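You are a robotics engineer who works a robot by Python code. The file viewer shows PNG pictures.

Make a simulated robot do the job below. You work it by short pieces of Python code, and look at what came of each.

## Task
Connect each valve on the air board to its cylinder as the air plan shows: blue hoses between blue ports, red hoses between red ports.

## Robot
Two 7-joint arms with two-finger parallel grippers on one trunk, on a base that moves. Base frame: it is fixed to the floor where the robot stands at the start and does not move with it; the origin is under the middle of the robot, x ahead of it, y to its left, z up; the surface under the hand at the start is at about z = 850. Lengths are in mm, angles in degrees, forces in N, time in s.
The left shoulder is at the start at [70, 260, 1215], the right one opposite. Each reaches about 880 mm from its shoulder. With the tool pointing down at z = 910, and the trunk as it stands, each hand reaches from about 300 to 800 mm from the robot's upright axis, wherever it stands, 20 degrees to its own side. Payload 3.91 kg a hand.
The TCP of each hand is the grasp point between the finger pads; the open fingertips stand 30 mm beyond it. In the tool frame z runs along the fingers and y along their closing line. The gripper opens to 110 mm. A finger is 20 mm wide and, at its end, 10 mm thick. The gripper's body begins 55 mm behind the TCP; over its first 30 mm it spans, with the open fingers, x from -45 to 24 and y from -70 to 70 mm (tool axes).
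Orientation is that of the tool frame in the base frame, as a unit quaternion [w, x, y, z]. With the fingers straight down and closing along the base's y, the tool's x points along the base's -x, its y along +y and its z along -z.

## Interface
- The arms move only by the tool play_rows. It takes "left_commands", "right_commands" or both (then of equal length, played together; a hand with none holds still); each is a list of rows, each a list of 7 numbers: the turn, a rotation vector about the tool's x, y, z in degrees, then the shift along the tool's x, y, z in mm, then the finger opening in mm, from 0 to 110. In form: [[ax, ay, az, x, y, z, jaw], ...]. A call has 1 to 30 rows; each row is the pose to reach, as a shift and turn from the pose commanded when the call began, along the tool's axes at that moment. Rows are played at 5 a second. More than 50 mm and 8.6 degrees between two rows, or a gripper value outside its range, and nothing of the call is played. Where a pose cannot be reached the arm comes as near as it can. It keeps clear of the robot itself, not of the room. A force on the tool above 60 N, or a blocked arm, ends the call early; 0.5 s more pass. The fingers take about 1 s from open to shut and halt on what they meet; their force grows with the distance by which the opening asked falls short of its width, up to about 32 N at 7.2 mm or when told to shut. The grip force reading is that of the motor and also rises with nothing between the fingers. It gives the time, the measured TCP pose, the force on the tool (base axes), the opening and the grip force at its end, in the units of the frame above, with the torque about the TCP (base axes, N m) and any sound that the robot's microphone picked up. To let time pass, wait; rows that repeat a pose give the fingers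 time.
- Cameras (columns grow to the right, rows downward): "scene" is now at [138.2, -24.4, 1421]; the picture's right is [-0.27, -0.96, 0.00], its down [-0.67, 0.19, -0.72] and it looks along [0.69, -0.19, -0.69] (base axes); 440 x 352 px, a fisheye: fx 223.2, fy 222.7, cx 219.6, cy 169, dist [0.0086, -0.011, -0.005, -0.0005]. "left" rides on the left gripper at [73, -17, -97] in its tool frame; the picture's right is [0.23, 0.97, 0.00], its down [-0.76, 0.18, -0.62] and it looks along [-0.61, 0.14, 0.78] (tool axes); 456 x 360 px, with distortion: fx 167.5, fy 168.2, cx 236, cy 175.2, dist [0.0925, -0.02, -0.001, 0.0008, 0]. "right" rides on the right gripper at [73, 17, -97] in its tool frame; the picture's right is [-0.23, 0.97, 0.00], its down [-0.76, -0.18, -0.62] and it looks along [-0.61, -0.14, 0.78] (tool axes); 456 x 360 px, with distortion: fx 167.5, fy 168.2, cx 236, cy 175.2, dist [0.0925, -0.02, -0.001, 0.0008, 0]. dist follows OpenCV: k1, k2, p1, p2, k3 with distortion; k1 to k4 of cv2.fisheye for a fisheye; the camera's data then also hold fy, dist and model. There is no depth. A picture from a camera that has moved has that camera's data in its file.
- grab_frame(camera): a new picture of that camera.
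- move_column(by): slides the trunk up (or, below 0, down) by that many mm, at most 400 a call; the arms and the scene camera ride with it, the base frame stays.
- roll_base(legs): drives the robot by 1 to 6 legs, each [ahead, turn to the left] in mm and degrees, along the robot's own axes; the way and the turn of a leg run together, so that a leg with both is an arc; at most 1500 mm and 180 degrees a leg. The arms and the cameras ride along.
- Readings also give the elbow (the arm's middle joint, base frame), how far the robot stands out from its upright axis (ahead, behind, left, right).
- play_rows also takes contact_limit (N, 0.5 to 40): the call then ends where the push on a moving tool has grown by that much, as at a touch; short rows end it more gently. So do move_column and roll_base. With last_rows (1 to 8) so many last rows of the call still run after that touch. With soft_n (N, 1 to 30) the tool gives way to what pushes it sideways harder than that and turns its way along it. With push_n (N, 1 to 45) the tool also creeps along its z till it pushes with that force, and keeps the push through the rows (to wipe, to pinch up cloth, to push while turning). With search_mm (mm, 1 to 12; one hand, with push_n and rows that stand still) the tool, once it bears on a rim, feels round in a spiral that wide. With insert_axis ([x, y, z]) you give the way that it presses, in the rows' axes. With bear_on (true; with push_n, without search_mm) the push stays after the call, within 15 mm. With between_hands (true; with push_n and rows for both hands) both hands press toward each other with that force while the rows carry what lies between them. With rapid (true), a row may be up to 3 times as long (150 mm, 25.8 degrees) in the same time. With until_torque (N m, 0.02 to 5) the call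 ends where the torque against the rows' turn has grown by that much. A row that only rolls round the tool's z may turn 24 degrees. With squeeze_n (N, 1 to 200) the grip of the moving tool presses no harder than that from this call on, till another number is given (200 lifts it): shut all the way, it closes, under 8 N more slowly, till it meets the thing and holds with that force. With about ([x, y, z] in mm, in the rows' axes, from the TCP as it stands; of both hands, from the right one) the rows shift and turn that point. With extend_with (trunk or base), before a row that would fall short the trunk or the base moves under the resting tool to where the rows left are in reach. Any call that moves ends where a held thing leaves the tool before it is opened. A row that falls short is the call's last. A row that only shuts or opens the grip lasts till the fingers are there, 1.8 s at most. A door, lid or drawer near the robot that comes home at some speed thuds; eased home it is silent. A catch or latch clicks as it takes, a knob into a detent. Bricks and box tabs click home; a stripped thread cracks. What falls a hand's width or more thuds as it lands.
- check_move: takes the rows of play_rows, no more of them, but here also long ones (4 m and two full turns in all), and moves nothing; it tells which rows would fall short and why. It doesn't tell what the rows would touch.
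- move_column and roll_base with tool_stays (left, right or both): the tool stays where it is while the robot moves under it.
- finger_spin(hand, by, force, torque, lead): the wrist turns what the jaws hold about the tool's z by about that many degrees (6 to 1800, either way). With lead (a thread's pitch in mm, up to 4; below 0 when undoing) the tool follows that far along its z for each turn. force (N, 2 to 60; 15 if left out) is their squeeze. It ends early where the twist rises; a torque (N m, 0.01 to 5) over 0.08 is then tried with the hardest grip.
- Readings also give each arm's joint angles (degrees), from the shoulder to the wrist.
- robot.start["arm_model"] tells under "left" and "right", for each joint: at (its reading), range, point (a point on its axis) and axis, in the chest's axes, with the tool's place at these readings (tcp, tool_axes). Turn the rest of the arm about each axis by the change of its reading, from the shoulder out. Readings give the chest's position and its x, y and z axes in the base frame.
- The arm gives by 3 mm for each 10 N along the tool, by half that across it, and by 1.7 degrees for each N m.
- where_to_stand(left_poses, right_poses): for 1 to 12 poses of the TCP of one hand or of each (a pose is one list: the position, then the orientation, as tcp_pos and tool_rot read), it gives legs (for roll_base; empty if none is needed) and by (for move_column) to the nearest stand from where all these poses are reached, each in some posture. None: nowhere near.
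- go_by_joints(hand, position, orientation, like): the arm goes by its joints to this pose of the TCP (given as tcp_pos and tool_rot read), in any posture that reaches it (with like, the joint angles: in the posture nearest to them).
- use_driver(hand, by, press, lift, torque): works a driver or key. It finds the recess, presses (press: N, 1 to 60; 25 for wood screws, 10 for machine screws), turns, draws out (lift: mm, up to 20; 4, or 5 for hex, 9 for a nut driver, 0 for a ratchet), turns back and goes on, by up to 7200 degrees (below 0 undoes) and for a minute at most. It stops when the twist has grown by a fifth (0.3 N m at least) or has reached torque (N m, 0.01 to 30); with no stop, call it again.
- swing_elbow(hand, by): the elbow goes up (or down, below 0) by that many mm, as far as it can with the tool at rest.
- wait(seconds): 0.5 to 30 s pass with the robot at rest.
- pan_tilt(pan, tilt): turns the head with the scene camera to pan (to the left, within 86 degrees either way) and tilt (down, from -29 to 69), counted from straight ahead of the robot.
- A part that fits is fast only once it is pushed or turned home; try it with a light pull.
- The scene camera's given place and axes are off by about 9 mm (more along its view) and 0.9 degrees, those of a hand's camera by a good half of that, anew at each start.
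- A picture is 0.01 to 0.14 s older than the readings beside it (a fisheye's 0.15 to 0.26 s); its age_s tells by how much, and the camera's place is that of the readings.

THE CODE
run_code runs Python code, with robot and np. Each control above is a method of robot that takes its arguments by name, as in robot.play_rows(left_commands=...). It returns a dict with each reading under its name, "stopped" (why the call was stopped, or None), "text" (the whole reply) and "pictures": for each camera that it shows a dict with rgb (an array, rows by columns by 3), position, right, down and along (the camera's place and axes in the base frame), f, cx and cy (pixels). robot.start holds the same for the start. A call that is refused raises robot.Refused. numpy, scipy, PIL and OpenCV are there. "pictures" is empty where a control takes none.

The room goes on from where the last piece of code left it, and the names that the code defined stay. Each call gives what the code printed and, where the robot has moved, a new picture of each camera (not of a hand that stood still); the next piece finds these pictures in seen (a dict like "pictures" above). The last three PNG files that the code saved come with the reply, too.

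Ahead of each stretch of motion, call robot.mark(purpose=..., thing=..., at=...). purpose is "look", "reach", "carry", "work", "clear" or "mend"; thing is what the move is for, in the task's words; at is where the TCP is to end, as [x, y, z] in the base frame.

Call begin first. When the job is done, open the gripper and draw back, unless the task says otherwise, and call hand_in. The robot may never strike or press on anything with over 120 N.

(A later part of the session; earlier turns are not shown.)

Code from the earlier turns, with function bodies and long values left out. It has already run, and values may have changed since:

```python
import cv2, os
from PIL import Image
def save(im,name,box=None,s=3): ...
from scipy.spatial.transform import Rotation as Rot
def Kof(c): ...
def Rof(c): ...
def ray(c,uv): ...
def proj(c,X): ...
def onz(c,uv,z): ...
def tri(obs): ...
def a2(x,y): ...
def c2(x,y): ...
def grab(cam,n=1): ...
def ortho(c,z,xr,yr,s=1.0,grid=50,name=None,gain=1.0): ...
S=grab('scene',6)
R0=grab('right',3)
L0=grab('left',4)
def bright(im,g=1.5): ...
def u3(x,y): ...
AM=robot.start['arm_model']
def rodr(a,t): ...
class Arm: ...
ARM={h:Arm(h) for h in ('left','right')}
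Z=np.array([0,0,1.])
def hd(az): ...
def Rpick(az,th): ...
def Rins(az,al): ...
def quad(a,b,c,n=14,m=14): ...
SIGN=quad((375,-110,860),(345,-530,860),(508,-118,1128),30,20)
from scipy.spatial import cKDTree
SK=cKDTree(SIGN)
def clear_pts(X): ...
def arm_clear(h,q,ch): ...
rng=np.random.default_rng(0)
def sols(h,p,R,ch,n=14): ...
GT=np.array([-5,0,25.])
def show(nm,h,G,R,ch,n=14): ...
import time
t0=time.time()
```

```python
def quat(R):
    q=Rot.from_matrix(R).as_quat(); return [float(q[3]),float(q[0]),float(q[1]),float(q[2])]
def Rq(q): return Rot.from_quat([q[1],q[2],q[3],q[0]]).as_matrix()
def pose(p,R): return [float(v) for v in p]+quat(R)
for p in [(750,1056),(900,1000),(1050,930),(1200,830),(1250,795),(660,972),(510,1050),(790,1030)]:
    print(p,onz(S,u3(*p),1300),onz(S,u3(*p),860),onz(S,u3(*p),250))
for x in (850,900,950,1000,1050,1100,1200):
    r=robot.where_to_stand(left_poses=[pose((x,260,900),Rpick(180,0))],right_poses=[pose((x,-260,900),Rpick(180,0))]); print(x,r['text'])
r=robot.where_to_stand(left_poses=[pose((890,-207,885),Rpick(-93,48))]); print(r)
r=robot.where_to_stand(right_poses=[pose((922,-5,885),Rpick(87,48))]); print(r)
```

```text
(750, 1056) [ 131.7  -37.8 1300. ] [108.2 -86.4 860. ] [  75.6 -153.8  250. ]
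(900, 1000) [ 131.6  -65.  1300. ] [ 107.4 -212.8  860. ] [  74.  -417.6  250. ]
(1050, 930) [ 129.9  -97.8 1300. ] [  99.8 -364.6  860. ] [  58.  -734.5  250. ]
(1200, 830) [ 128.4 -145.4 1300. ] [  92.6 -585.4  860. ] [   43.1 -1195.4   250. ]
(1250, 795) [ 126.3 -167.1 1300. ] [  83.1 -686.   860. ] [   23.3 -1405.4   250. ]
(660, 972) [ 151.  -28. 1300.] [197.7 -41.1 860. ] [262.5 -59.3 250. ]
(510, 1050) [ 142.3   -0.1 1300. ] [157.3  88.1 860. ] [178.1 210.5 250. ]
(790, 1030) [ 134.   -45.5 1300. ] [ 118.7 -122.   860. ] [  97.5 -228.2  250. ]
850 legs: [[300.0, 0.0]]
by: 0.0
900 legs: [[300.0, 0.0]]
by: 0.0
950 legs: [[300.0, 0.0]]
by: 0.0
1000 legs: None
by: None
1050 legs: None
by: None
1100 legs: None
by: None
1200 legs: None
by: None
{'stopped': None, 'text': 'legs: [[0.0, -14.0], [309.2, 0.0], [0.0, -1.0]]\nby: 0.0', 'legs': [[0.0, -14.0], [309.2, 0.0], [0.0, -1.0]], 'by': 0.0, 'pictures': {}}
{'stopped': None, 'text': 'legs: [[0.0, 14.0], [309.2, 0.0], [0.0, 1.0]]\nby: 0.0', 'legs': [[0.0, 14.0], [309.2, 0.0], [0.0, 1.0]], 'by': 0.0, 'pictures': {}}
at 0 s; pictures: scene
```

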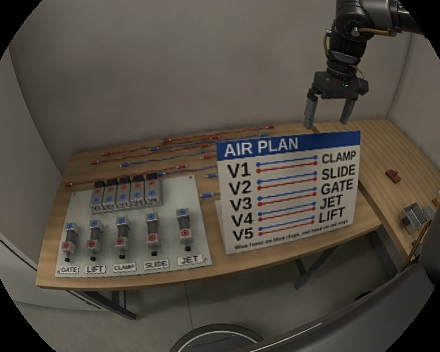

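```python
def bfk(A,Q):
    N=len(Q);R=np.tile(np.eye(3),(N,1,1));t=np.zeros((N,3));ps=np.zeros((N,7,3));ax=np.zeros((N,7,3))
    for i in range(7):
        ps[:,i]=R@A.p[i]+t;ax[:,i]=R@A.a[i]
        a=A.a[i];K=np.array([[0,-a[2],a[1]],[a[2],0,-a[0]],[-a[1],a[0],0]]);th=np.radians(Q[:,i]-A.q0[i])
        Ri=np.eye(3)+np.sin(th)[:,None,None]*K+(1-np.cos(th))[:,None,None]*(K@K)
        t=np.einsum('nij,nj->ni',R,A.p[i]-Ri@A.p[i])+t;R=R@Ri
    return R@A.t+t,R@A.R,ps,ax
def bik(A,Pt,Rt,Q,it=40,marg=4):
    Q=Q.copy();lo=A.rg[:,0]+marg;hi=A.rg[:,1]-marg;act=np.arange(len(Q));ok=np.zeros(len(Q),bool)
    for k in range(it):
        q=Q[act];t,Rc,ps,ax=bfk(A,q)
        e=np.c_[(Pt[act]-t)/200,Rot.from_matrix(Rt[act]@Rc.transpose(0,2,1)).as_rotvec()]
        d=np.linalg.norm(e,axis=1)<2e-3; ok[act[d]]=True
        act=act[~d]
        if len(act)==0:break
        q,t,ps,ax,e=q[~d],t[~d],ps[~d],ax[~d],e[~d]
        J=np.concatenate([np.cross(ax,t[:,None]-ps)/200,ax],2).transpose(0,2,1)
        w=np.ones_like(q)
        for _ in range(2):
            Jw=J*w[:,None,:];dq=np.einsum('nij,ni->nj',Jw,np.linalg.solve(Jw@Jw.transpose(0,2,1)+2e-3*np.eye(6),e[...,None])[...,0])
            w[((q<=lo+1e-6)&(dq<0))|((q>=hi-1e-6)&(dq>0))]=0
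        dq=np.degrees(dq);m=np.abs(dq).max(1);dq*=np.minimum(1,25/np.maximum(m,1e-9))[:,None]
        Q[act]=np.clip(q+dq,lo,hi)
    return Q,ok
def bclear(h,Q,ch,Rc=np.eye(3)):
    t,R,ps,ax=bfk(ARM[h],Q);pts=[];rad=[]
    for a,b,r in ((ps[:,1],ps[:,3],62),(ps[:,3],ps[:,4],55),(ps[:,4],ps[:,5],50),(ps[:,5],t-R[:,:,2]*100,45)):
        for u in np.linspace(0,1,6): pts.append(a+(b-a)*u);rad.append(r)
    for y in (-50,50): pts.append(t+R@np.array([-10,y,-80]));rad.append(35)
    pts.append(t+R@np.array([73,-17 if h=='left' else 17,-97]));rad.append(25)
    X=np.stack(pts,1);rad=np.array(rad)
    db=np.linalg.norm(np.maximum(np.abs(X[:,4:]-np.array([-15,0,-60]))-np.array([150,170,220]),0),axis=2)-rad[4:]
    dh=np.linalg.norm(X[:,4:]-np.array([70,0,230]),axis=2)-100-rad[4:]
    W=X@Rc.T+ch
    ds,dc,dw=[v.reshape(len(Q),-1)-rad for v in clear_pts(W.reshape(-1,3))]
    dz=W[:,:18,2]-rad[:18]-980
    return np.c_[ds.min(1),dc.min(1),np.minimum(db.min(1),dh.min(1)),dz.min(1),dw.min(1)],ps[:,3]@Rc.T+ch
def best(h,poses,ch,n=24,Rc=np.eye(3),full=False):
    A=ARM[h];ch=np.array(ch,float);M=len(poses)
    Pt=np.repeat(np.array([Rc.T@(p-ch) for p,R in poses]),n,0);Rt=np.repeat(np.array([Rc.T@R for p,R in poses]),n,0)
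    Q=rng.uniform([0,-10,-140,20,-60,-60,-160],[130,110,60,120,60,60,160],(M*n,7))
    Q,ok=bik(A,Pt,Rt,Q)
    c,e=bclear(h,Q,ch,Rc);m=np.minimum(Q-A.rg[:,0],A.rg[:,1]-Q).min(1)
    sc=np.minimum(np.minimum(c[:,:4].min(1)/2,m),30)+0.02*m;sc[~ok]=-99
    sc=sc.reshape(M,n);i=sc.argmax(1)+np.arange(M)*n
    if full: return Q[ok],c[ok],e[ok],sc.ravel()[ok]
    return sc.max(1),Q[i],c[i],e[i]
ports={'V1B':(606,247,922),'V5B':(594,61,922),'V1R':(643,245,922),'V5R':(631,60,922),'V3R':(637,153,922),'GATEB':(530,338,913),'GATER':(462,343,913),'CLAMPB':(519,160,913),'CLAMPR':(450,164,913),'JETB':(506,-19,913),'JETR':(438,-15,913)}
azs=list(range(-180,180,30))
t0=time.time()
for ch in ([200,0,1215],[200,0,1330]):
    print('chest',ch,azs)
    for nm,p in ports.items():
        line=f'{nm:7s}'
        for h in ('left','right'):
            poses=[(np.array(p)+[0,0,25]-Rins(a,42)@GT,Rins(a,42)) for a in azs]
            sc,Q,c,e=best(h,poses,ch)
            line+=' | '+' '.join('  .' if s==-99 else f'{s:3.0f}' for s in sc)
        print(line)
print(time.time()-t0)
```

```text
chest [200, 0, 1215] [-180, -150, -120, -90, -60, -30, 0, 30, 60, 90, 120, 150]
V1B     |  11  20   6   7   5   .   .   .   7   9   5   6 |   .   .   .   .   .   .   .   .   4  14  12   .
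V5B     |  14  31  29  13   .   .   .   .   .   .   .   6 |   6   .   .   .   .   .   . -11  -1  21  28  25
V1R     |   6  12   5   7   0   .   .   .   4   8   5   4 |   .   .   .   .   .   .   .   .  10  15  10   .
V5R     |  10  31  31  21   7   .   .   .   .   .   .   . |   .   .   .   .   .   .   .   4  10  20  27  24
V3R     |  12  11  17   4   4   .   .   .   4   4   6   4 |   .   .   .   .   .   .   . -17  20  24  17   9
GATEB   |   8   9   9   7   4   .   .   .   .   .   8   8 |   .   .   .   .   .   .   .   .   .   .   .   .
GATER   |   6   4   6   9   .   .   .   .   .   .   .  12 |   .   .   .   .   .   .   .   .   .   .   .   .
CLAMPB  |  24  21   6   .   .   .   .   .   .   5  13  17 |   .   .   .   .   .   .   .   . -28  18  21   9
CLAMPR  |  17  10   .   .   .   .   .   .   .   .   9  19 |   .   .   .   .   .   .   .   . -14  14  19  13
JETB    |  21  31  18   .   .   .   .   .   .   .   .   . |  25   6   .   .   .   .   .   .   .   .   3  22
JETR    |  17  20   5   .   .   .   .   .   .   .   .  -3 |  17   6   .   .   .   .   .   .   .   .   .  -3
chest [200, 0, 1330] [-180, -150, -120, -90, -60, -30, 0, 30, 60, 90, 120, 150]
V1B     |   7  22   6   7   9   7   .   .   .   5   7   9 |   .   .   .   .   .   .   . -16  11  17   9   .
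V5B     |  18  27  31  25  13   9   5   .   .   .   .   . |   .   .   .   .   .   .   . -24  -2  23  31  24
V1R     |   8  17  11   5  19  12   8   .   .   4   5   4 |   .   .   .   .   .   .   . -10  12  17   6   .
V5R     |  12  28  31  28  19  13   9   .   .   .   .   . |   .   .   .   .   .   . -12   4  10  31  31  20
V3R     |   9  24  26  10  19  10   9   .   .   .   4   4 |   .   .   .   .   .   . -13   5  26  28  23   4
GATEB   |  13   8   4  -3  17   6   .   .   .   .   6   6 |   .   .   .   .   .   .   .   .   .   .   .   .
GATER   |  13   9   6   7  11   .   .   .   .   .   7  10 |   .   .   .   .   .   .   .   .   .   .   .   .
CLAMPB  |  22  26  10  13   .   .   .   .   .   .  11  10 |   .   .   .   .   .   .   .  -9   9  15  25  13
CLAMPR  |  19  23   6  -5   .   .   .   .   .   .  11  16 |   .   .   .   .   .   .   . -25 -25  12  21  14
JETB    |  17  29  29  16   9  -3   .   .   .   .   .   . |  22   4   .   .   .   .   . -24 -24 -16   3  22
JETR    |  17  31  18   7   . -27   .   .   .   .   .   . |  17   7   .   .   .   . -31   .   . -22 -14  -3
11.423687934875488
at 0 s; pictures: none, as the robot has not moved
```

```python
plugs={'B5L':(588,-103,87),'B4L':(670,-143,87),'B3L':(725,28,87),'R1L':(765,418,87),'R5L':(772,-148,87),'B1L':(815,174,87),'R2L':(870,315,87),'B2L':(881,51,87),'R3L':(912,260,87),'R4L':(922,-5,87),
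'BxR':(620,-610,-85),'ByR':(690,-552,-65),'B3R':(688,-433,-93),'R1R':(745,-50,-93),'R5R':(768,-610,-90),'B1R':(783,-303,-93),'R2R':(843,-152,-93),'B2R':(848,-420,-93),'R3R':(885,-207,-93),'R4R':(900,-470,-93),
'tr1':(620,-200,-93),'tr2':(700,-250,-93),'tr3':(700,-120,-93),'tr4':(780,0,-93)}
chs=[[200,0,1130],[200,0,1215],[200,0,1330],[200,0,1420],[280,0,1130],[280,0,1215],[280,0,1330],[280,0,1420]]
res={}
for h in ('left','right'):
    for ch in chs:
        poses=[(np.array([x,y,867])-Rpick(a,48)@GT,Rpick(a,48)) for x,y,a in plugs.values()]
        res[h,tuple(ch)]=best(h,poses,ch,n=30)
print(chs)
for i,nm in enumerate(plugs):
    line=f'{nm:5s}'
    for h in ('left','right'):
        line+=' | '+' '.join('     .    ' if res[h,tuple(ch)][0][i]==-99 else f'{res[h,tuple(ch)][0][i]:3.0f}({res[h,tuple(ch)][1][i][6]:5.0f})' for ch in chs)
    print(line)
```

```text
[[200, 0, 1130], [200, 0, 1215], [200, 0, 1330], [200, 0, 1420], [280, 0, 1130], [280, 0, 1215], [280, 0, 1330], [280, 0, 1420]]
B5L   |      .          .          .          .          .          .          .          .     |  -8( -103)  -7( -115)  -7( -133)  -7( -143)      .      -8( -121)  -7( -137)  -7( -141)
B4L   |      .          .          .          .          .          .          .          .     |  -7( -107)  -7( -119)  -7( -134)  -7( -139)  -8( -108)  -8( -118)  -7( -133)  -7( -137)
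B3L   |      .          .          .          .          .          .          .          .     |  -7(  -88)  -7( -106)  -7( -124)  -7( -124) -10(  -87)  -7( -106)  -7( -122)  -7( -130)
R1L   |      .          .      -7(   59)  -7(   -4)      .          .          .      -7(  -35) |      .          .          .          .          .          .          .          .    
R5L   |      .          .          .          .          .          .          .          .     |  -7( -108)  -7( -125)  -7( -135)  -7( -134)  -8( -105)  -7( -120)  -7( -133)  -7( -136)
B1L   |      .          .      -7(  -13)      .          .          .          .      -7(    2) | -15(  -72)  -7( -100)  -7( -109)      .     -21( -113)  -7( -108)  -7( -104)  -7( -147)
R2L   |      .          .      -7(  -77)      .          .          .          .      -7(  -11) |      .          .          .          .          .          .          .          .    
B2L   |      .          .          .          .          .          .          .          .     | -20(  -78)  -7( -110)      .          .     -13(  -79)  -7( -110)  -7( -138)  -7( -125)
R3L   |  -8(  150)  -7(  -60)      .          .          .          .      -7(  -10)      .     |      .          .          .          .          .          .          .          .    
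R4L   |      .          .          .          .          .          .          .          .     | -23(  141) -10(  -99)      .          .     -16(  -83)  -7( -130)  -7( -115)      .    
BxR   |      .          .          .          .          .          .          .          .     |  -8(   64)  -7(   92)  -8(   54)  -7(   40)  -7(   76)  -7(   93)  -7(   71)  -7(   52)
ByR   |      .          .          .          .          .          .          .          .     |  -8(   51)  -8(   49)  -7(   39)  -7(  -15)  -8(   66)  -8(   82)  -8(   60)  -7(  -11)
B3R   |      .          .          .          .          .          .          .          .     |      .          .          .      -7(   66)      .          .          .      -8(   86)
R1R   |  -7( -106)  -7( -114)  -7( -122)  -7( -142)  -7( -102)  -7( -116)  -7( -124)  -7( -138) |      .          .          .          .          .          .          .          .    
R5R   |      .          .          .          .          .          .          .          .     | -12(   88)  -7(   94)  -7(  -10)  -7(  -45)  -8(   81)  -8(   90)  -7(   49)  -7(  -21)
B1R   |      .          .          .          .      -7( -109)  -8( -113)      .          .     |      .          .          .      -7(  -16)      .          .          .      -8(  -53)
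R2R   |  -7( -103)  -7( -106)      .          .      -7( -109)  -7( -120)  -7( -139)      .     |      .     -14(  -18)      .          .          .          .      -7(    9)      .    
B2R   |      .          .          .          .          .          .          .          .     |      .     -16(  164)  -7(  -30)      .          .          .      -8(   58)  -7(   -9)
R3R   |      .          .          .          .      -7( -119)  -7(  -91)      .          .     | -26(  155) -13(  -46)      .          .          .          .      -8(  -49)      .    
R4R   |      .          .          .          .          .          .          .          .     | -23(  -68)  -8(   85)      .          .     -16(   94)  -8(  101)  -7(  -15)      .    
tr1   |  -7(  -91)  -7( -100)  -7( -140)  -7( -124)  -7(  -83)  -7(  -99)  -7( -132)  -7( -146) |  -8(  106)  -8(  107)      .          .      -8(  126)  -8(  126)      .          .    
tr2   |  -7(  -86)  -7( -112)  -7( -139)      .      -7(  -97)  -7( -105)  -7( -135)  -7( -124) |      .          .          .          .      -8(  108)  -8(  108)      .          .    
tr3   |  -7( -101)  -7( -113)  -7( -123)  -7( -127)  -7(  -93)  -7( -109)  -7( -122)  -7( -126) |      .          .          .      -8(    4)      .          .          .          .    
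tr4   |  -7( -112)  -7( -121)  -7( -125)  -7( -130)  -7( -109)  -7( -119)  -7( -128)  -7( -137) |      .          .          .          .          .          .          .          .
at 0 s; pictures: none, as the robot has not moved
```

```python
def toolcam(c,p,R):
    d=dict(c); d['position']=R.T@(c['position']-p)
    for k in ('right','down','along'): d[k]=R.T@c[k]
    return d
st=robot.start
Lt=toolcam(L0,np.array(st['left_tcp_pos']),Rq(st['left_tool_rot'])); Rt_=toolcam(R0,np.array(st['right_tcp_pos']),Rq(st['right_tool_rot']))
np.set_printoptions(precision=3)
for c in (Lt,Rt_): print(c['position'],c['right'],c['down'],c['along'])
np.set_printoptions(precision=1)
def planeview(c,o,u,v,ur,vr,s=8,gain=2.0):
    us=np.arange(ur[0],ur[1],1/s);vs=np.arange(vr[0],vr[1],1/s);V,U=np.meshgrid(vs,us,indexing='ij')
    pts=np.array(o,float)+U.ravel()[:,None]*np.array(u,float)+V.ravel()[:,None]*np.array(v,float)
    uv=proj(c,pts).reshape(U.shape+(2,)).astype(np.float32)
    im=bright(cv2.remap(c['rgb'],uv[...,0],uv[...,1],cv2.INTER_CUBIC),gain)
    for a in range(int(np.ceil(ur[0]/10)*10),int(ur[1]),10):
        for b in range(int(np.ceil(vr[0]/10)*10),int(vr[1]),10):
            cv2.circle(im,(int((a-ur[0])*s),int((b-vr[0])*s)),3 if (a==0 and b==0) else 1,(255,255,0),-1)
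    return im
ims=[planeview(c,(0,y,0),(1,0,0),(0,0,1),(-22,22),(-40,50),7) for c in (Lt,Rt_) for y in (-55,55)]
Image.fromarray(np.hstack(ims)).save('a.png')
save(bright(S['rgb'],2),'b.png',(285,0,385,135),8)
```

```text
[ 73.3 -16.9 -97.1] [0.226 0.974 0.   ] [-0.763  0.177 -0.621] [-0.605  0.14   0.783]
[ 72.768  16.338 -96.068] [-0.229  0.973  0.   ] [-0.761 -0.179 -0.624] [-0.607 -0.143  0.782]
at 0 s; pictures: a.png, b.png
```

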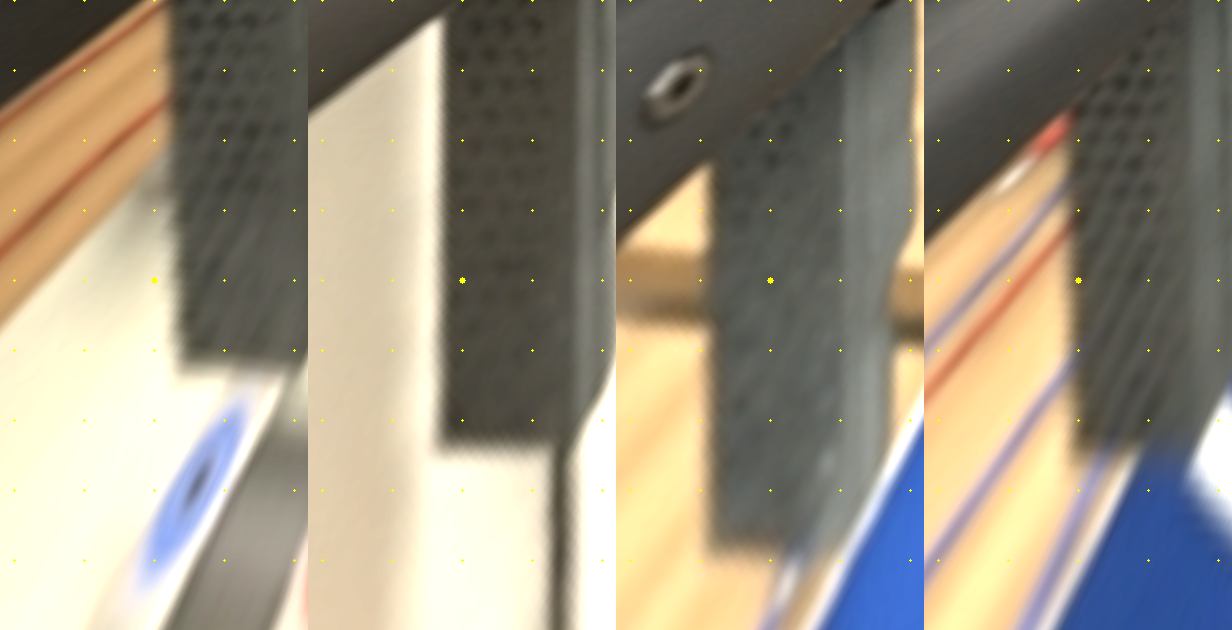

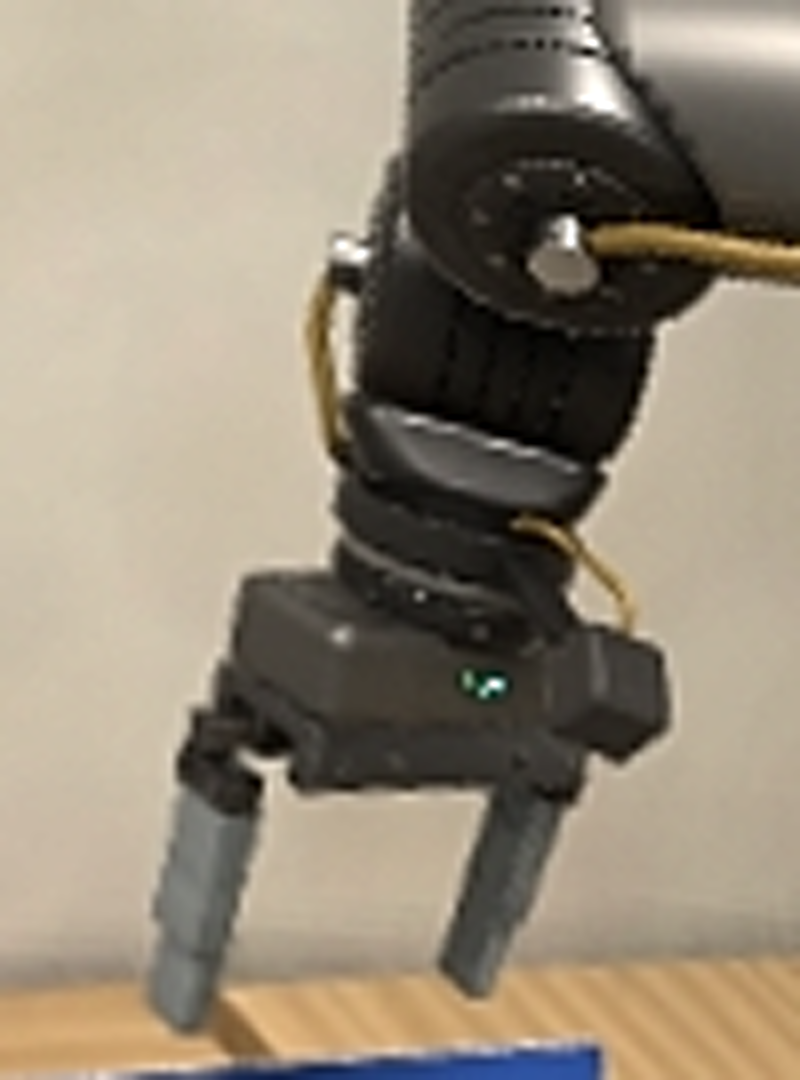

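```python
import inspect
FL=np.diag([-1.,-1,1])
def bclear(h,Q,ch,Rc=np.eye(3)):
    t,R,ps,ax=bfk(ARM[h],Q);pts=[];rad=[]
    for a,b,r in ((ps[:,1],ps[:,3],62),(ps[:,3],ps[:,4],55),(ps[:,4],ps[:,5],50),(ps[:,5],t-R[:,:,2]*100,45)):
        for u in np.linspace(0,1,6): pts.append(a+(b-a)*u);rad.append(r)
    for y in (-50,50): pts.append(t+R@np.array([-10,y,-80]));rad.append(35)
    pts.append(t+R@np.array([80,-17 if h=='left' else 17,-105]));rad.append(22)
    X=np.stack(pts,1);rad=np.array(rad)
    db=np.linalg.norm(np.maximum(np.abs(X[:,4:]-np.array([-15,0,-60]))-np.array([150,150,200]),0),axis=2)-rad[4:]
    dh=np.linalg.norm(X[:,4:]-np.array([70,0,230]),axis=2)-100-rad[4:]
    W=X@Rc.T+ch
    ds,dc,dw=[v.reshape(len(Q),-1)-rad for v in clear_pts(W.reshape(-1,3))]
    dz=W[:,:18,2]-rad[:18]-np.where((W[:,:18,0]<700)&(W[:,:18,1]>-90),960,870)
    return np.c_[ds.min(1),dc.min(1),np.minimum(db.min(1),dh.min(1)),dz.min(1),dw.min(1)],ps[:,3]@Rc.T+ch
for var,al,F in (('A',35,np.eye(3)),('B',42,FL)):
  for ch in ([120,0,1330],[200,0,1250],[200,0,1400]):
    print(var,'chest',ch,azs)
    for nm,p in ports.items():
        line=f'{nm:7s}'
        for h in ('left','right'):
            poses=[(np.array(p)+[0,0,25]-Rins(a,al)@GT,Rins(a,al)@F) for a in azs]
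            sc,Q,c,e=best(h,poses,ch,n=20)
            line+=' | '+' '.join('  .' if s==-99 else f'{s:3.0f}' for s in sc)
        print(line)
```

```text
A chest [120, 0, 1330] [-180, -150, -120, -90, -60, -30, 0, 30, 60, 90, 120, 150]
V1B     |   9  18  22  12  25  20   4   6   7   6   4   4 |   .   .   .   .   .   .   .   .   9  10   .   .
V5B     |   4  22  31  31  28  22  11   4   .   .   .   . |   .   .   .   .   .   .  -4  11   7  24  28  14
V1R     |   .   5  26  11  20  21   8   8   6   7   4   5 |   .   .   .   .   .   .   .   .   7   8   .   .
V5R     |   .   6  31  31  31  29  13   .   .   .   .   . |   .   .   .   .   .   .   4   7  13  27  29   9
V3R     |   .  19  31  24  18  24  12   8   5   6   .   . |   .   .   .   .   .   .  -6  14  23  20  12   .
GATEB   |  12  16   5   7  24  13   7   7   .   5   5  10 |   .   .   .   .   .   .   .   .   .   .   .   .
GATER   |  13   6   8  18  16   6   .   .   .   4   9  11 |   .   .   .   .   .   .   .   .   .   .   .   .
CLAMPB  |  17  22  22  21  13   6   7   .   6   8   9  14 |   .   .   .   .   .   .   4   6  18  21  21   6
CLAMPR  |  23  26  15  12   .   .   .   .   .   7  12  13 |   .   .   .   .   .   .   .   8   8  18  19  11
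JETB    |  12  29  31  28  20  19   .   .   .   .   .   . |  19   4   .   .   .   .   .  -0 -11 -21   2  18
JETR    |  13  31  29  17  10  11   .   .   .   .   .  -3 |  13   8   .   .   .   .   .   2  -4  -6 -22  -2
A chest [200, 0, 1250] [-180, -150, -120, -90, -60, -30, 0, 30, 60, 90, 120, 150]
V1B     |  12  14   6  -8   5   .   .   .   6   8  11  12 |   .   .   .   .   .   .   .   .   5  12   8   .
V5B     |  21  30  29  15   4   .   .   .   .   .   .  12 |   8   .   .   .   .   .   .   5  11  25  31  24
V1R     |   8  20   6   7   6   .   .   .   4  10   7   5 |   .   .   .   .   .   .   .   .   8  12   6   .
V5R     |  21  28  31  23  11   6   5   .   .   .   .   6 |   .   .   .   .   .   .   . -13  20  31  31  23
V3R     |  12  27  20  10   5   .   .   7   8  10  11  12 |   .   .   .   .   .   .   . -19  21  24  22   7
GATEB   |   8  13   8   3   5   .   .   .   .   .  10  10 |   .   .   .   .   .   .   .   .   .   .   .   .
GATER   |   6  17   6   7   .   .   .   .   .   .   .  10 |   .   .   .   .   .   .   .   .   .   .   .   .
CLAMPB  |  24  22  11   .   .   .   .   .   .   8  14  21 |   .   .   .   .   .   .   .   .   7  18  18  13
CLAMPR  |  14   8   .   .   .   .   .   .   .   4   5  16 |   .   .   .   .   .   .   .   . -21  13  17  12
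JETB    |  20  31  19   6   .   .   .   .   .   .   .   6 |  19  10   .   .   .   .   .   .   .   .   2  18
JETR    |  13  20   7   .   .   .   .   .   .   .   .  -3 |  13  12   .   .   .   .   .   .   .   . -22  -3
A chest [200, 0, 1400] [-180, -150, -120, -90, -60, -30, 0, 30, 60, 90, 120, 150]
V1B     |  17  25   6   7  19  17  14  12   4   7   7  11 |   .   .   .   .   .   .   .  -4   9  12   .   .
V5B     |  17  27  31  31  24  20  16   .   .   .   .   5 |   .   .   .   .   .   .  -7   6   9  26  31  17
V1R     |  14  19  15   9  23  18  16  15   5   8   7   9 |   .   .   .   .   .   .   .  -5   9  11   .   .
V5R     |  14  19  31  31  30  25  20   .   .   .   .   . |   .   .   .   .   .   . -20  20  19  31  27  17
V3R     |  16  23  31  13  23  21  22   6   6   6   8   8 |   .   .   .   .   .   . -16  10  25  26  18   .
GATEB   |  18   8  11   5  21  15   9   9   .   4   8  12 |   .   .   .   .   .   .   .   .   .   .   .   .
GATER   |  10  16   5  13  18  11   5  -3   .   .   7  14 |   .   .   .   .   .   .   .   .   .   .   .   .
CLAMPB  |  23  25  10  21  13   8   7   .   .   5  12  17 |   .   .   .   .   .   . -10 -22  13  19  22  10
CLAMPR  |  22  28  12  12   6   .  -9   .   .   .  11  10 |   .   .   .   .   .   .   . -10   5  16  19  12
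JETB    |  16  24  30  26  20   9   1   .   .   .   .   . |  20   8   .   .   .   . -10  -2 -11 -21   2  18
JETR    |  13  31  26  18  -0 -10 -31   .   .   .   .  -3 |  13   8   .   .   .   . -27 -11  -4  -6 -21  -3
B chest [120, 0, 1330] [-180, -150, -120, -90, -60, -30, 0, 30, 60, 90, 120, 150]
V1B     |   .  11   8  15  29  19  15   8   4   4   .   . |   .   .   .   .   .   .   .   4   9  11   .   .
V5B     |   .   5  31  31  26  20  15   .   .   .   .   . |   .   .   .   .   .   .  -3  11  -7  20  31  11
V1R     |   .   .   8  14  24  25  21  10   5   .   .   . |   .   .   .   .   .   .   .   2  13  11   .   .
V5R     |   .  11  15  31  31  27  19   .   .   .   .   . |   .   .   .   .   .   . -14  18   6  31  30   7
V3R     |   .  13  15  21  28  23  10   6   5   .   .   . |   .   .   .   .   .   . -10  12  20  23  15   .
GATEB   |   8   5   4   2  21  14   7   7   .   .   4   5 |   .   .   .   .   .   .   .   .   .   .   .   .
GATER   |  12   6   2  10  19   7   .   .   .   .   6   5 |   .   .   .   .   .   .   .   .   .   .   .   .
CLAMPB  |  15   7   9  27  14   6   5   .   .   .   6   9 |   .   .   .   .   .   .   4  -6  14  13  22   6
CLAMPR  |   7   7  14  15   4   .   .   .   .   .   8  14 |   .   .   .   .   .   .   .  -8  11  13  19  12
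JETB    |   6  16  11  29  18  17   .   .   .   .   .   . |  11   .   .   .   .   .   .  -9 -15 -16   8   8
JETR    |   6  25  30  17   9   3   .   .   .   .   .   . |   5   4   .   .   .   .   .   3 -14 -12 -16   1
B chest [200, 0, 1250] [-180, -150, -120, -90, -60, -30, 0, 30, 60, 90, 120, 150]
V1B     |   7   4  -0   4   7   .   .   .   5   9   7   8 |   .   .   .   .   .   .   . -22   9  14  11   .
V5B     |   7   6  31  16   .   .   .   .   .   .   .   4 |   4   .   .   .   .   .   . -14  -1  22  16  21
V1R     |   8   6   7   6   8   .   .   .   7   5   4   4 |   .   .   .   .   .   .   . -24  12  14   9   .
V5R     |   4  10  31  23  10   4   .   .   .   .   .   . |   .   .   .   .   .   .   .   8  10  26  20  20
V3R     |  10   8  19   5   6   .   .   .   .   5   4   4 |   .   .   .   .   .   .   .   4  23  28  23   8
GATEB   |  11   5   4   7   7   .   .   .   .   5   7   8 |   .   .   .   .   .   .   .   .   .   .   .   .
GATER   |   6   6   7  10   .   .   .   .   .   .   5  11 |   .   .   .   .   .   .   .   .   .   .   .   .
CLAMPB  |   .  15   7   .   .   .   .   .   .   .  11  16 |   .   .   .   .   .   .   . -19   8  18  18  12
CLAMPR  |   4  13   .   .   .   .   .   .   .   .  12   . |   .   .   .   .   .   .   .   . -20  12  20  10
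JETB    |  13  30  20   6   .   .   .   .   .   .   .   . |  11   8   .   .   .   .   .   .   .   .   8  30
JETR    |  16  23   8   .   .   .   .   .   .   .   .   . |  20   .   .   .   .   .   .   .   .   . -14   1
B chest [200, 0, 1400] [-180, -150, -120, -90, -60, -30, 0, 30, 60, 90, 120, 150]
V1B     |  12   6  12   9  28  18  14  10   .   4   .   5 |   .   .   .   .   .   .   .  -0  14  16   5   .
V5B     |  14  12  29  31  24  20  14   .   .   .   .   . |   .   .   .   .   .   . -14  10  -6  23  29   6
V1R     |   5  12   5  10  28  23  19  13   .   4   4   . |   .   .   .   .   .   .   .   4  15  15   .   .
V5R     |   5   8  28  31  29  24  19   .   .   .   .   . |   .   .   .   .   .   . -18  16   9  31  31  15
V3R     |  10   5  22  14  29  21  21   4   .   .   .   . |   .   .   .   .   .   . -20  16  21  30  20   .
GATEB   |  13   3   .  -1  19  17  11  10   .   .   7   8 |   .   .   .   .   .   .   .   .   .   .   .   .
GATER   |   7  -4   4   6  22  14   7   6   .   .   6  12 |   .   .   .   .   .   .   .   .   .   .   .   .
CLAMPB  |   8   7   8  25  15   6   5 -30   .   .   9  12 |   .   .   .   .   .   .  -3 -15  12  16  25  10
CLAMPR  |   .   5   8  16   9   4 -13 -24   .   .   4  15 |   .   .   .   .   .   .   .  -6   6   4  17  11
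JETB    |   4  13  15  26  19   7 -28   .   .   .   .   . |   6   .   .   .   .   . -21  -9 -15 -16   8  15
JETR    |   5  20  29  19   2  -5 -23   .   .   .   .   . |   6   5   .   .   .   . -23 -10 -14 -17 -14   1
at 0 s; pictures: none, as the robot has not moved
```

```python
chs=[[120,0,1215],[120,0,1330],[200,0,1215],[200,0,1300],[200,0,1400],[280,0,1215],[280,0,1330]]
for var,th,F in (('A',55,np.eye(3)),('B',48,FL)):
    res={}
    for h in ('left','right'):
        for ch in chs:
            poses=[(np.array([x,y,867])-Rpick(a,th)@GT,Rpick(a,th)@F) for x,y,a in plugs.values()]
            res[h,tuple(ch)]=best(h,poses,ch,n=24)
    print(var,chs)
    for i,nm in enumerate(plugs):
        line=f'{nm:5s}'
        for h in ('left','right'):
            line+=' | '+' '.join('   .     ' if res[h,tuple(ch)][0][i]==-99 else f'{res[h,tuple(ch)][0][i]:3.0f}({res[h,tuple(ch)][1][i][6]:4.0f})' for ch in chs)
        print(line)
```

```text
A [[120, 0, 1215], [120, 0, 1330], [200, 0, 1215], [200, 0, 1300], [200, 0, 1400], [280, 0, 1215], [280, 0, 1330]]
B5L   |    .         .         .         .         .         .         .      |  -5(-112)  -3(-119)   4(-119)   9(-126)   8(-128)   0(-129)  16(-140)
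B4L   |    .         .         .         .         .         .         .      |   6(-108)   9(-114)   9(-116)  20(-125)  20(-128)   6(-123)  18(-132)
B3L   |    .         .         .         .         .         .         .      |   7( -90)   9(-109)   8( -97)  12(-104)  30(-121)   9(-103)  23(-124)
R1L   |   4( 168)  23( -15)    .         .       21(  -0)    .         .      |    .         .         .         .         .         .         .     
R5L   |    .         .         .         .         .         .         .      |   0(-104)   3(-110)  11(-110)  21(-119)  30(-127)  12(-116)  31(-129)
B1L   |    .         .         .        9( -15)    .         .         .      |    .         .        1( -75)   8( -87)    .        9( -83)  24(-118)
R2L   |    .         .        8(  -8)  17( -82)    .         .         .      |    .         .         .         .         .         .         .     
B2L   |    .         .         .         .         .         .         .      |    .         .       -6( -82)   0(-113)    .        6( -97)  28(-111)
R3L   |    .         .         .         .         .         .       11( -37) |    .         .         .         .         .         .         .     
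R4L   |    .         .         .         .         .         .         .      |    .         .      -16(-106)    .         .        5( -87)  31(-123)
BxR   |    .         .         .         .         .         .         .      |  -5( 100)  10(  49)  -6( 102)  11( 106)  11(  58)   5( 102)   6( 121)
ByR   |    .         .         .         .         .         .         .      |   8(  84)  11(  27) -18( -86)   5(  57)  20(  22)   4( 100)  -1( -97)
B3R   |    .         .         .         .         .         .         .      |    .      -19( -69)    .         .      -19( -39)    .         .     
R1R   |  26(-128)  26(-128)  31(-114)  24(-148)  31(-132)  31(-117)  31(-128) |    .         .         .         .         .         .         .     
R5R   |    .         .         .         .         .         .         .      |  -8(  83)    .        5(  87)  10(  38)  19( -14)   8(  98)  14( 106)
B1R   |    .         .         .         .         .        9(-121)    .      | -14( 165)    .         .         .       15( -15)    .         .     
R2R   |    .         .       18(-109)    .         .       29(-119)  22(-122) |    .         .      -15( -35)    .         .         .        4(  -5)
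B2R   |    .         .         .         .         .         .         .      |    .         .      -17( 168)   9( 163)    .         .         .     
R3R   |    .         .         .         .         .       14(-120)    .      |    .         .         .         .         .         .        8( -82)
R4R   |    .         .         .         .         .         .         .      |    .         .      -12( 117)    .         .        5(  96)  21( -13)
tr1   |  -7(-116)  -7(-130)  -7(-109)  -7(-113)  -7(-119)  -7(-109)  -7(-143) |    .         .         .         .         .         .         .     
tr2   |   8(-134)    .       18(-116)  15(-128)    .       22(-109)  19(-133) |    .      -25(   7)    .         .         .         .         .     
tr3   |  18(-138)  18(-149)  25(-104)  24(-124)  22(-150)  31(-111)  31(-120) |    .         .         .         .      -18( -15)    .         .     
tr4   |  31(-124)    .       31(-129)  31(-126)  31(-129)  31(-124)  31(-130) |    .         .         .         .         .         .         .     
B [[120, 0, 1215], [120, 0, 1330], [200, 0, 1215], [200, 0, 1300], [200, 0, 1400], [280, 0, 1215], [280, 0, 1330]]
B5L   |    .         .         .         .         .         .         .      |   1(  72)   3(  64)   6(  66)   4(  59)  12(  51)   5(  58)  22(  45)
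B4L   |    .         .         .         .         .         .         .      |   5(  66)  15(  61)   9(  64)  22(  57)  24(  44)   8(  62)  29(  48)
B3L   |    .         .         .         .         .         .         .      |   5(  81)  20(  74)  13(  84)  22(  67)  31(  55)   9(  80)  31(  63)
R1L   |   4( -19)  22( 144)    .        4(-118)   9(  11)    .         .      |    .         .         .         .         .         .         .     
R5L   |    .         .         .         .         .         .         .      |   9(  75)  16(  70)  13(  70)  26(  58)  31(  41)   8(  62)  31(  48)
B1L   |    .         .         .        6(  70)    .         .         .      |    .         .        1(  91)  12(  83)    .       13(  99)  22(  60)
R2L   |    .         .        4(  -4)  20( 150)    .         .         .      |    .         .         .         .         .         .         .     
B2L   |    .         .         .         .         .         .         .      |    .         .        1(  98)  11(  78)    .       12(  88)  30(  66)
R3L   |    .         .       14( 103)    .         .         .       10( 136) |    .         .         .         .         .         .         .     
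R4L   |    .         .         .         .         .         .         .      |    .         .      -10(  82)    .         .       10(  86)  31(  48)
BxR   |    .         .         .         .         .         .         .      |   5(-132)  14(-138) -14( -64)   6(-121)  13( -67)   8( -88)   5( -76)
ByR   |    .         .         .         .         .         .         .      |  10(-148)  16(-155)   4(-131)   8(-140)  16(-156)  10( -97)   6(-120)
B3R   |    .         .         .         .         .         .         .      |    .        5(-123)    .         .        5(-110)    .         .     
R1R   |  31(  56)  24(  42)  31(  60)  31(  50)  31(  45)  31(  70)  31(  50) |    .         .         .         .         .         .         .     
R5R   |    .         .         .         .         .         .         .      |   2( -98)  -1( -82)   5(-144)  13(-148)  22( -27) -13( -66)  10(-134)
B1R   |    .         .         .         .         .        5(  66)    .      | -11( -11)  -9( -47)    .         .        6(  -2)    .         .     
R2R   |    .         .       15(  82)    .         .       27(  57)  20(  52) |    .         .      -14( 162)    .         .         .        1(  74)
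B2R   |    .         .         .         .         .         .         .      |    .         .        4( -82)  14( -11)    .         .        4(-123)
R3R   |    .         .         .         .         .       11(  62)    .      |    .         .      -14( 100)    .         .         .        7(  79)
R4R   |    .         .         .         .         .         .         .      |    .         .       -6( -64)    .         .        5( -83)  16(  -5)
tr1   |   3(  77)   3(  45)   3(  79)   3(  64)   3(  29)   3(  77)   3(  56) |    .         .        3( -73)    .         .        2( -54)    .     
tr2   |   7(  75)    .       16(  64)  12(  53)    .       19(  71)  17(  54) |    .         .         .         .         .        4( -72)    .     
tr3   |  29(  50)  22(  37)  31(  68)  31(  53)  27(  30)  31(  72)  31(  51) |    .      -14( 101)    .         .      -23(  90)    .         .     
tr4   |  31(  54)  23(  62)  31(  56)  31(  46)  31(  40)  31(  62)  31(  47) |    .         .         .         .         .         .         .
at 0 s; pictures: none, as the robot has not moved
```

```python
TH=53
GT=np.array([-5,0,26.5])
key={'R pick B3':('right',(725,28,867),Rpick(87,TH)),'R pick B4':('right',(670,-143,867),Rpick(87,TH)),'R pick B5':('right',(588,-103,867),Rpick(105,TH)),
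'R pick B1':('right',(815,174,867),Rpick(80,TH)),'R pick B2':('right',(881,51,867),Rpick(80,TH)),'R pick R4':('right',(922,-5,867),Rpick(65,TH)),
'R ins V1':('right',(606,247,942),Rins(105,90-TH)),'R ins V5':('right',(594,61,942),Rins(115,90-TH)),
'L pick tr':('left',(720,-130,867),Rpick(-93,TH)),'L pick tr2':('left',(800,-100,867),Rpick(-93,TH)),'L pick R1L':('left',(765,418,867),Rpick(75,TH)),'L pick R2L':('left',(870,315,867),Rpick(75,TH)),'L pick R3L':('left',(912,260,867),Rpick(70,TH)),
'L ins CLAMPB':('left',(519,160,933),Rins(-140,90-TH)),'L ins CLAMPR':('left',(450,164,933),Rins(-150,90-TH)),'L ins JETR':('left',(438,-15,933),Rins(-145,90-TH)),'L ins GATEB':('left',(530,338,933),Rins(-160,90-TH)),'L ins GATER':('left',(462,343,933),Rins(-170,90-TH))}
for ch in ([200,0,1340],[250,0,1340]):
    print(ch)
    for nm,(h,G,R) in key.items():
        Q,c,e,sc=best(h,[(np.array(G)-R@GT,R)],ch,n=80,full=True)
        if len(Q)==0: print(nm,'none'); continue
        i=sc.argmax(); print(f'{nm:13s}',len(Q),round(sc[i]),Q[i].round(),'clr',c[i].round(),'elb',e[i].round(),'sign range',c[:,0].min().round(),c[:,0].max().round(),'cab',c[:,1].min().round())
```

```text
[200, 0, 1340]
R pick B3     50 26 [  70.   18. -120.   79.   -3.   13. -115.] clr [ 52. 579. 216.  81. 141.] elb [ 611. -354. 1202.] sign range -46.0 85.0 cab 579.0
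R pick B4     34 21 [  69.   43. -119.   93.   -7.   18. -130.] clr [ 41. 754. 274.  81. 186.] elb [ 539. -499. 1218.] sign range -53.0 69.0 cab 753.0
R pick B5     31 24 [  71.   38. -124.   99.  -12.   20. -139.] clr [ 49. 710. 244.  81. 245.] elb [ 561. -473. 1221.] sign range -57.0 67.0 cab 710.0
R pick B1     63 14 [  67.  -10. -122.   37.   -2.   23. -100.] clr [ 27. 430. 142.  81.  71.] elb [ 601. -171. 1178.] sign range -13.0 34.0 cab 430.0
R pick B2     72 10 [  65.   -4. -121.   20.   -2.   44. -105.] clr [ 19. 549. 149.  81.  -3.] elb [ 602. -204. 1166.] sign range -5.0 19.0 cab 549.0
R pick R4     73 16 [  68.    3. -130.   30.   10.   28.  -87.] clr [ 32. 597. 172.  81. -21.] elb [ 613. -254. 1177.] sign range -28.0 32.0 cab 597.0
R ins V1      43 12 [ 66. -11. -89.  71. -54.  -6.  58.] clr [ 38. 342. 142. 102. 239.] elb [ 604. -155. 1193.] sign range -32.0 136.0 cab 342.0
R ins V5      39 31 [  75.   15. -102.   99.  -45.    4.   55.] clr [ 82. 516. 209. 102. 223.] elb [ 629. -326. 1236.] sign range -22.0 103.0 cab 516.0
L pick tr     56 30 [  59.    6.  -94.   63.  -30.   13. -134.] clr [215. 250. 166.  59. 138.] elb [ 595.  271. 1144.] sign range 197.0 215.0 cab 250.0
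L pick tr2    52 23 [  66.   -1. -109.   40.  -20.   35. -126.] clr [284. 288. 162.  82.  60.] elb [ 612.  227. 1178.] sign range 239.0 287.0 cab 287.0
L pick R1L    54 10 [  34.   27.  -44.   78.  -42. -105.  -36.] clr [396. 113. 194.  20. 144.] elb [ 481.  415. 1065.] sign range 203.0 396.0 cab 90.0
L pick R2L    58 25 [ 59.   3. -69.  26. -50. -82. -20.] clr [314. 272. 163.  81.  33.] elb [ 602.  249. 1157.] sign range 226.0 341.0 cab 233.0
L pick R3L none
L ins CLAMPB  41 28 [  84.   37. -119.  114.  -47.   17.   23.] clr [270.  54. 189.  93. 274.] elb [ 584.  468. 1290.] sign range 270.0 270.0 cab 41.0
L ins CLAMPR  31 21 [  78.   38. -114.  124.  -54.   10.   21.] clr [239.  54. 142.  93. 315.] elb [ 578.  468. 1263.] sign range 239.0 239.0 cab 44.0
L ins JETR    42 29 [  71.   13. -104.  116.  -55.    2.   42.] clr [ 74. 203. 102.  93. 286.] elb [ 622.  316. 1209.] sign range 74.0 74.0 cab 198.0
L ins GATEB   50 14 [ 93.  -8. 133. 102.  61.  29.  22.] clr [354. 122. 191.  93. 254.] elb [ 648.  230. 1337.] sign range 315.0 413.0 cab -4.0
L ins GATER   40 11 [ 93. -12. 135. 116.  50.  22.   3.] clr [335. 151. 182.  93. 255.] elb [ 645.  202. 1337.] sign range 279.0 390.0 cab -18.0
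[250, 0, 1340]
R pick B3     42 31 [  67.   23. -116.   89.   -6.    4. -120.] clr [ 61. 579. 223.  81. 141.] elb [ 646. -380. 1188.] sign range -57.0 97.0 cab 579.0
R pick B4     42 28 [  66.   47. -120.  102.   -6.   11. -133.] clr [ 56. 754. 252.  81. 185.] elb [ 569. -518. 1215.] sign range -60.0 89.0 cab 754.0
R pick B5     34 26 [  65.   43. -118.  107.  -16.   12. -143.] clr [ 50. 710. 205.  81. 239.] elb [ 583. -496. 1202.] sign range -48.0 87.0 cab 710.0
R pick B1     67 22 [  63.   -1. -106.   56.  -14.    8. -115.] clr [ 45. 430. 155.  81.  71.] elb [ 653. -222. 1162.] sign range -61.0 80.0 cab 430.0
R pick B2     63 31 [  67.    8. -113.   52.   -9.   24. -113.] clr [ 60. 549. 186.  81.  -3.] elb [ 665. -285. 1184.] sign range -42.0 78.0 cab 549.0
R pick R4     69 31 [  67.   14. -112.   56.   -5.   13. -105.] clr [ 61. 597. 200.  81. -22.] elb [ 660. -323. 1185.] sign range -48.0 83.0 cab 597.0
R ins V1      43 13 [ 63. -10. -89.  81. -55. -14.  63.] clr [ 48. 342. 136. 102. 229.] elb [ 646. -162. 1173.] sign range -43.0 137.0 cab 342.0
R ins V5      39 31 [  74.   15. -103.  109.  -44.   -4.   60.] clr [ 88. 516. 161. 102. 192.] elb [ 676. -330. 1228.] sign range -0.0 105.0 cab 516.0
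L pick tr     42 31 [  54.   11.  -90.   76.  -31.    2. -134.] clr [215. 221. 167.  63. 138.] elb [ 627.  299. 1121.] sign range 215.0 215.0 cab 221.0
L pick tr2    60 31 [  62.    7.  -96.   58.  -29.   20. -134.] clr [293. 240. 174.  81.  60.] elb [ 652.  278. 1157.] sign range 245.0 293.0 cab 240.0
L pick R1L    31 5 [  26.   31.  -43.   90.  -34. -110.  -42.] clr [396.  90. 200.  13. 144.] elb [ 487.  438. 1049.] sign range 200.0 396.0 cab 59.0
L pick R2L    43 14 [  50.    9.  -51.   46.  -68. -101.   -7.] clr [343. 227. 160.  81.  33.] elb [ 621.  292. 1111.] sign range 288.0 366.0 cab 186.0
L pick R3L    40 25 [ 57.   1. -66.  34. -50. -88. -20.] clr [311. 278. 153.  81.  -4.] elb [ 643.  240. 1142.] sign range 206.0 330.0 cab 247.0
L ins CLAMPB  36 21 [  85.   38. -125.  123.  -41.    9.   28.] clr [270.  46. 146.  93. 265.] elb [ 631.  473. 1294.] sign range 270.0 270.0 cab 25.0
L ins CLAMPR  35 13 [ 60.  41. -92. 132. -71.   2.  26.] clr [239.  35. 105.  93. 306.] elb [ 583.  487. 1187.] sign range 239.0 239.0 cab 35.0
L ins JETR    29 22 [ 64.  12. -99. 123. -61.  -7.  48.] clr [ 74. 206.  59.  93. 253.] elb [ 654.  312. 1168.] sign range 74.0 74.0 cab 204.0
L ins GATEB   55 13 [ 93.  -8. 134. 112.  56.  24.  13.] clr [355. 127. 190.  93. 204.] elb [ 698.  227. 1337.] sign range 304.0 411.0 cab -31.0
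L ins GATER   45 10 [ 89. -13. 132. 124.  51.  14.  -3.] clr [332. 151. 179.  93. 207.] elb [ 693.  196. 1314.] sign range 291.0 390.0 cab -39.0
at 0 s; pictures: none, as the robot has not moved
```

```python
def jpath(h,q0,q1,ch,n=11):
    Q=np.linspace(q0,q1,n);t,R,ps,ax=bfk(ARM[h],Q);c,e=bclear(h,Q,np.array(ch,float))
    for i in range(n): print((t[i]+ch).round(),R[i][:,2].round(1),'elb',e[i].round(),'clr',c[i].round())
def near(h,p,R,ch,q):
    Q,ok=bik(ARM[h],np.array([p])-ch,np.array([R]),np.array([q],float),60); return Q[0],ok[0]
ch0=np.array([0,0,1360.]);ch1=np.array([225,0,1360.])
pR=np.array([725,10,1130.]);RR=Rpick(87,TH)
Q,c,e,sc=best('right',[(pR,RR)],ch1,n=80,full=True)
for i in np.argsort(-sc)[:8]: print(Q[i].round(),c[i].round(),e[i].round())
qR,ok=near('right',pR,RR,ch1,[85,20,-120,90,0,0,-115]);print(qR,ok)
jpath('right',ARM['right'].q0,qR,ch1)
pL=np.array([700,290,1130.]);RL=Rpick(-93,30)
Q,c,e,sc=best('left',[(pL,RL)],ch1,n=80,full=True)
for i in np.argsort(-sc)[:8]: print(Q[i].round(),c[i].round(),e[i].round())
qL,ok=near('left',pL,RL,ch1,[85,20,-120,90,0,30,-115]);print(qL,ok)
jpath('left',ARM['left'].q0,qL,ch0)
```

```text
[  73.   29.  -78.  107.  -46.   -0. -106.] [110. 579. 248. 324. 140.] [ 626. -419. 1266.]
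[  75.   30.  -82.  107.  -43.    1. -105.] [120. 579. 251. 324. 140.] [ 629. -421. 1278.]
[  72.   29.  -76.  107.  -48.   -0. -107.] [106. 579. 247. 324. 140.] [ 626. -418. 1261.]
[  77.   30.  -84.  108.  -41.    1. -105.] [125. 579. 252. 324. 140.] [ 630. -422. 1285.]
[  77.   30.  -84.  108.  -41.    1. -104.] [126. 579. 252. 324. 140.] [ 630. -422. 1286.]
[  78.   30.  -86.  108.  -39.    1. -104.] [130. 579. 253. 324. 140.] [ 631. -423. 1292.]
[  79.   30.  -87.  108.  -39.    1. -104.] [131. 579. 253. 324. 140.] [ 631. -423. 1294.]
[  82.   30.  -93.  108.  -34.    2. -102.] [142. 579. 255. 324. 140.] [ 635. -423. 1313.]
[  96.8   26.8 -116.7  108.8  -13.     4.4  -95.4] True
[ 716. -398. 1323.] [ 0.  0. -1.] elb [ 470. -457. 1634.] clr [246. 809. 227. 428. 160.]
[ 690. -492. 1324.] [ 0.2  0.1 -1. ] elb [ 395. -525. 1613.] clr [246. 809. 266. 428. 184.]
[ 663. -550. 1288.] [ 0.3  0.2 -0.9] elb [ 335. -580. 1561.] clr [227. 809. 304. 428. 207.]
[ 653. -563. 1228.] [ 0.4  0.4 -0.9] elb [ 303. -617. 1488.] clr [169. 809. 334. 428. 215.]
[ 668. -530. 1164.] [ 0.5  0.5 -0.7] elb [ 304. -637. 1408.] clr [110. 809. 349. 386. 203.]
[ 701. -455. 1118.] [ 0.5  0.6 -0.6] elb [ 337. -637. 1336.] clr [104. 809. 349. 316. 179.]
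[ 737. -353. 1097.] [ 0.4  0.7 -0.5] elb [ 397. -618. 1286.] clr [ 89. 809. 335. 276. 161.]
[ 760. -238. 1101.] [ 0.3  0.8 -0.4] elb [ 471. -583. 1266.] clr [ 80. 809. 314. 266. 110.]
[ 761. -130. 1116.] [ 0.2  0.9 -0.4] elb [ 545. -534. 1279.] clr [104. 717. 294. 279.  95.]
[ 745.  -43. 1129.] [ 0.1  0.9 -0.5] elb [ 606. -474. 1323.] clr [148. 640. 274. 302. 125.]
[ 725.   10. 1130.] [ 0.   0.8 -0.6] elb [ 644. -406. 1388.] clr [144. 579. 250. 324. 140.]
[117.  -5. 133. 109.  75.  18. -94.] [419. 101. 174. 310. 183.] [ 642.  250. 1514.]
[ -49.  139.   17.  113.  -12.   28. -115.] [430.  25. 266. 298. 183.] [ 537.  499. 1528.]
[115.  -6. 130. 109.  79.  17. -93.] [414. 101. 174. 310. 183.] [ 646.  242. 1504.]
[ -49.  142.   13.  113.   -8.   28. -113.] [430.  37. 259. 298. 183.] [ 541.  488. 1538.]
[115.  -7. 129. 109.  80.  17. -93.] [413. 101. 174. 311. 183.] [ 647.  240. 1501.]
[ -48.  143.   12.  113.   -6.   28. -113.] [430.  41. 256. 298. 183.] [ 543.  483. 1541.]
[ -52.  135.   25.  113.  -21.   27. -117.] [430.   6. 278. 298. 183.] [ 530.  519. 1508.]
[ -52.  134.   27.  113.  -23.   27. -117.] [430.   3. 280. 298. 183.] [ 528.  522. 1505.]
[ 122.3   51.  -141.5  112.6  -33.5   26.  -120. ] True
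[ 406.  468. 1330.] [ 0. -0. -1.] elb [ 166.  532. 1607.] clr [562.  63. 271. 338. 522.]
[ 377.  519. 1308.] [ 0.1 -0.1 -1. ] elb [ 106.  572. 1574.] clr [562.  55. 299. 338. 556.]
[ 357.  541. 1266.] [ 0.2 -0.3 -1. ] elb [  65.  603. 1524.] clr [562.  65. 322. 338. 569.]
[ 355.  533. 1215.] [ 0.2 -0.4 -0.9] elb [  50.  625. 1465.] clr [562.  61. 340. 338. 565.]
[ 370.  499. 1169.] [ 0.2 -0.6 -0.8] elb [  60.  637. 1408.] clr [562.  60. 349. 312. 548.]
[ 394.  446. 1136.] [ 0.2 -0.7 -0.7] elb [  92.  639. 1363.] clr [562.  66. 351. 263. 528.]
[ 418.  385. 1118.] [ 0.1 -0.7 -0.7] elb [ 140.  633. 1339.] clr [509.  62. 346. 235. 496.]
[ 437.  330. 1112.] [ 0.1 -0.8 -0.7] elb [ 194.  618. 1340.] clr [453.  68. 319. 226. 443.]
[ 450.  290. 1112.] [-0.  -0.7 -0.7] elb [ 243.  598. 1365.] clr [419.  84. 295. 234. 421.]
[ 461.  275. 1117.] [-0.  -0.6 -0.8] elb [ 280.  572. 1412.] clr [401.  94. 292. 253. 428.]
[ 475.  290. 1130.] [-0.  -0.5 -0.9] elb [ 297.  542. 1475.] clr [391. 104. 293. 285. 408.]
at 0 s; pictures: none, as the robot has not moved
```

```python
for pL,RL in ((np.array([800,250,1200.]),Rpick(-93,45)),(np.array([800,200,1220.]),Rpick(-93,53)),(np.array([780,220,1200.]),Rpick(-80,50))):
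    for seed in ([60,10,-60,80,-50,20,-120],[85,10,-100,80,-20,20,-120]):
        qL,ok=near('left',pL,RL,ch1,seed);c,e=bclear('left',qL[None],ch1);print(qL,ok,c,e)
pL,RL=np.array([800,220,1200.]),Rpick(-90,50)
qL,ok=near('left',pL,RL,ch1,[65,10,-70,80,-45,20,-120]);print(qL)
jpath('left',ARM['left'].q0,qL,ch0)
print(bclear('left',qL[None],ch1))
```

```text
[  84.1   45.5  -68.7   81.   -80.    30.5 -141.5] True [[430.2  12.5 288.1 320.2  80.8]] [[ 580.4  509.6 1342.2]]
[ 105.6   47.7 -110.4   88.   -46.2   43.7 -126.4] True [[430.2   2.8 289.9 338.1  80.7]] [[ 563.8  520.3 1424. ]]
[  79.8   43.   -61.7   84.1  -75.3   31.4 -134.7] True [[430.2  23.4 283.  300.1  77.7]] [[ 588.1  498.2 1322.1]]
[ 101.4   47.  -104.3   90.6  -39.1   43.4 -118.7] True [[430.2   6.5 289.4 338.1  77.7]] [[ 570.9  516.2 1408.3]]
[  71.    50.2  -53.6   99.6  -70.4   18.4 -118.6] True [[428.4 -10.6 295.2 270.3 115.5]] [[ 548.1  534.6 1292.3]]
[  98.9   55.  -100.9  103.2  -38.6   26.9 -108.7] True [[428.4 -27.7 304.7 338.1 115.6]] [[ 534.9  552.5 1391.8]]
[  82.4   46.8  -70.4   87.   -68.6   31.2 -131.6]
[ 406.  468. 1330.] [ 0. -0. -1.] elb [ 166.  532. 1607.] clr [562.  63. 271. 338. 522.]
[ 391.  511. 1320.] [ 0.1 -0.1 -1. ] elb [ 120.  571. 1572.] clr [562.  42. 298. 338. 541.]
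[ 382.  539. 1296.] [ 0.2 -0.3 -1. ] elb [  88.  602. 1525.] clr [562.  41. 321. 338. 545.]
[ 383.  548. 1263.] [ 0.2 -0.4 -0.9] elb [  74.  624. 1470.] clr [562.  35. 339. 338. 540.]
[ 398.  539. 1227.] [ 0.3 -0.5 -0.8] elb [  79.  636. 1414.] clr [562.  24. 349. 338. 527.]
[ 424.  511. 1195.] [ 0.3 -0.6 -0.7] elb [ 102.  638. 1363.] clr [562.  27. 351. 325. 508.]
[ 458.  467. 1173.] [ 0.3 -0.7 -0.7] elb [ 141.  631. 1323.] clr [562. -22. 345. 289. 481.]
[ 494.  411. 1164.] [ 0.2 -0.8 -0.6] elb [ 191.  615. 1298.] clr [538.  -6. 333. 269. 412.]
[ 528.  348. 1167.] [ 0.1 -0.8 -0.6] elb [ 246.  589. 1292.] clr [481.   7. 319. 268. 362.]
[ 555.  282. 1180.] [ 0.1 -0.8 -0.6] elb [ 301.  556. 1304.] clr [430.  47. 305. 282. 343.]
[ 575.  220. 1200.] [ 0.  -0.8 -0.6] elb [ 349.  516. 1333.] clr [387.  77. 290. 311. 308.]
(array([[430.2,   6.3, 290.4, 311.4,  82.6]]), array([[ 573.8,  516.2, 1333.4]]))
at 0 s; pictures: none, as the robot has not moved
```

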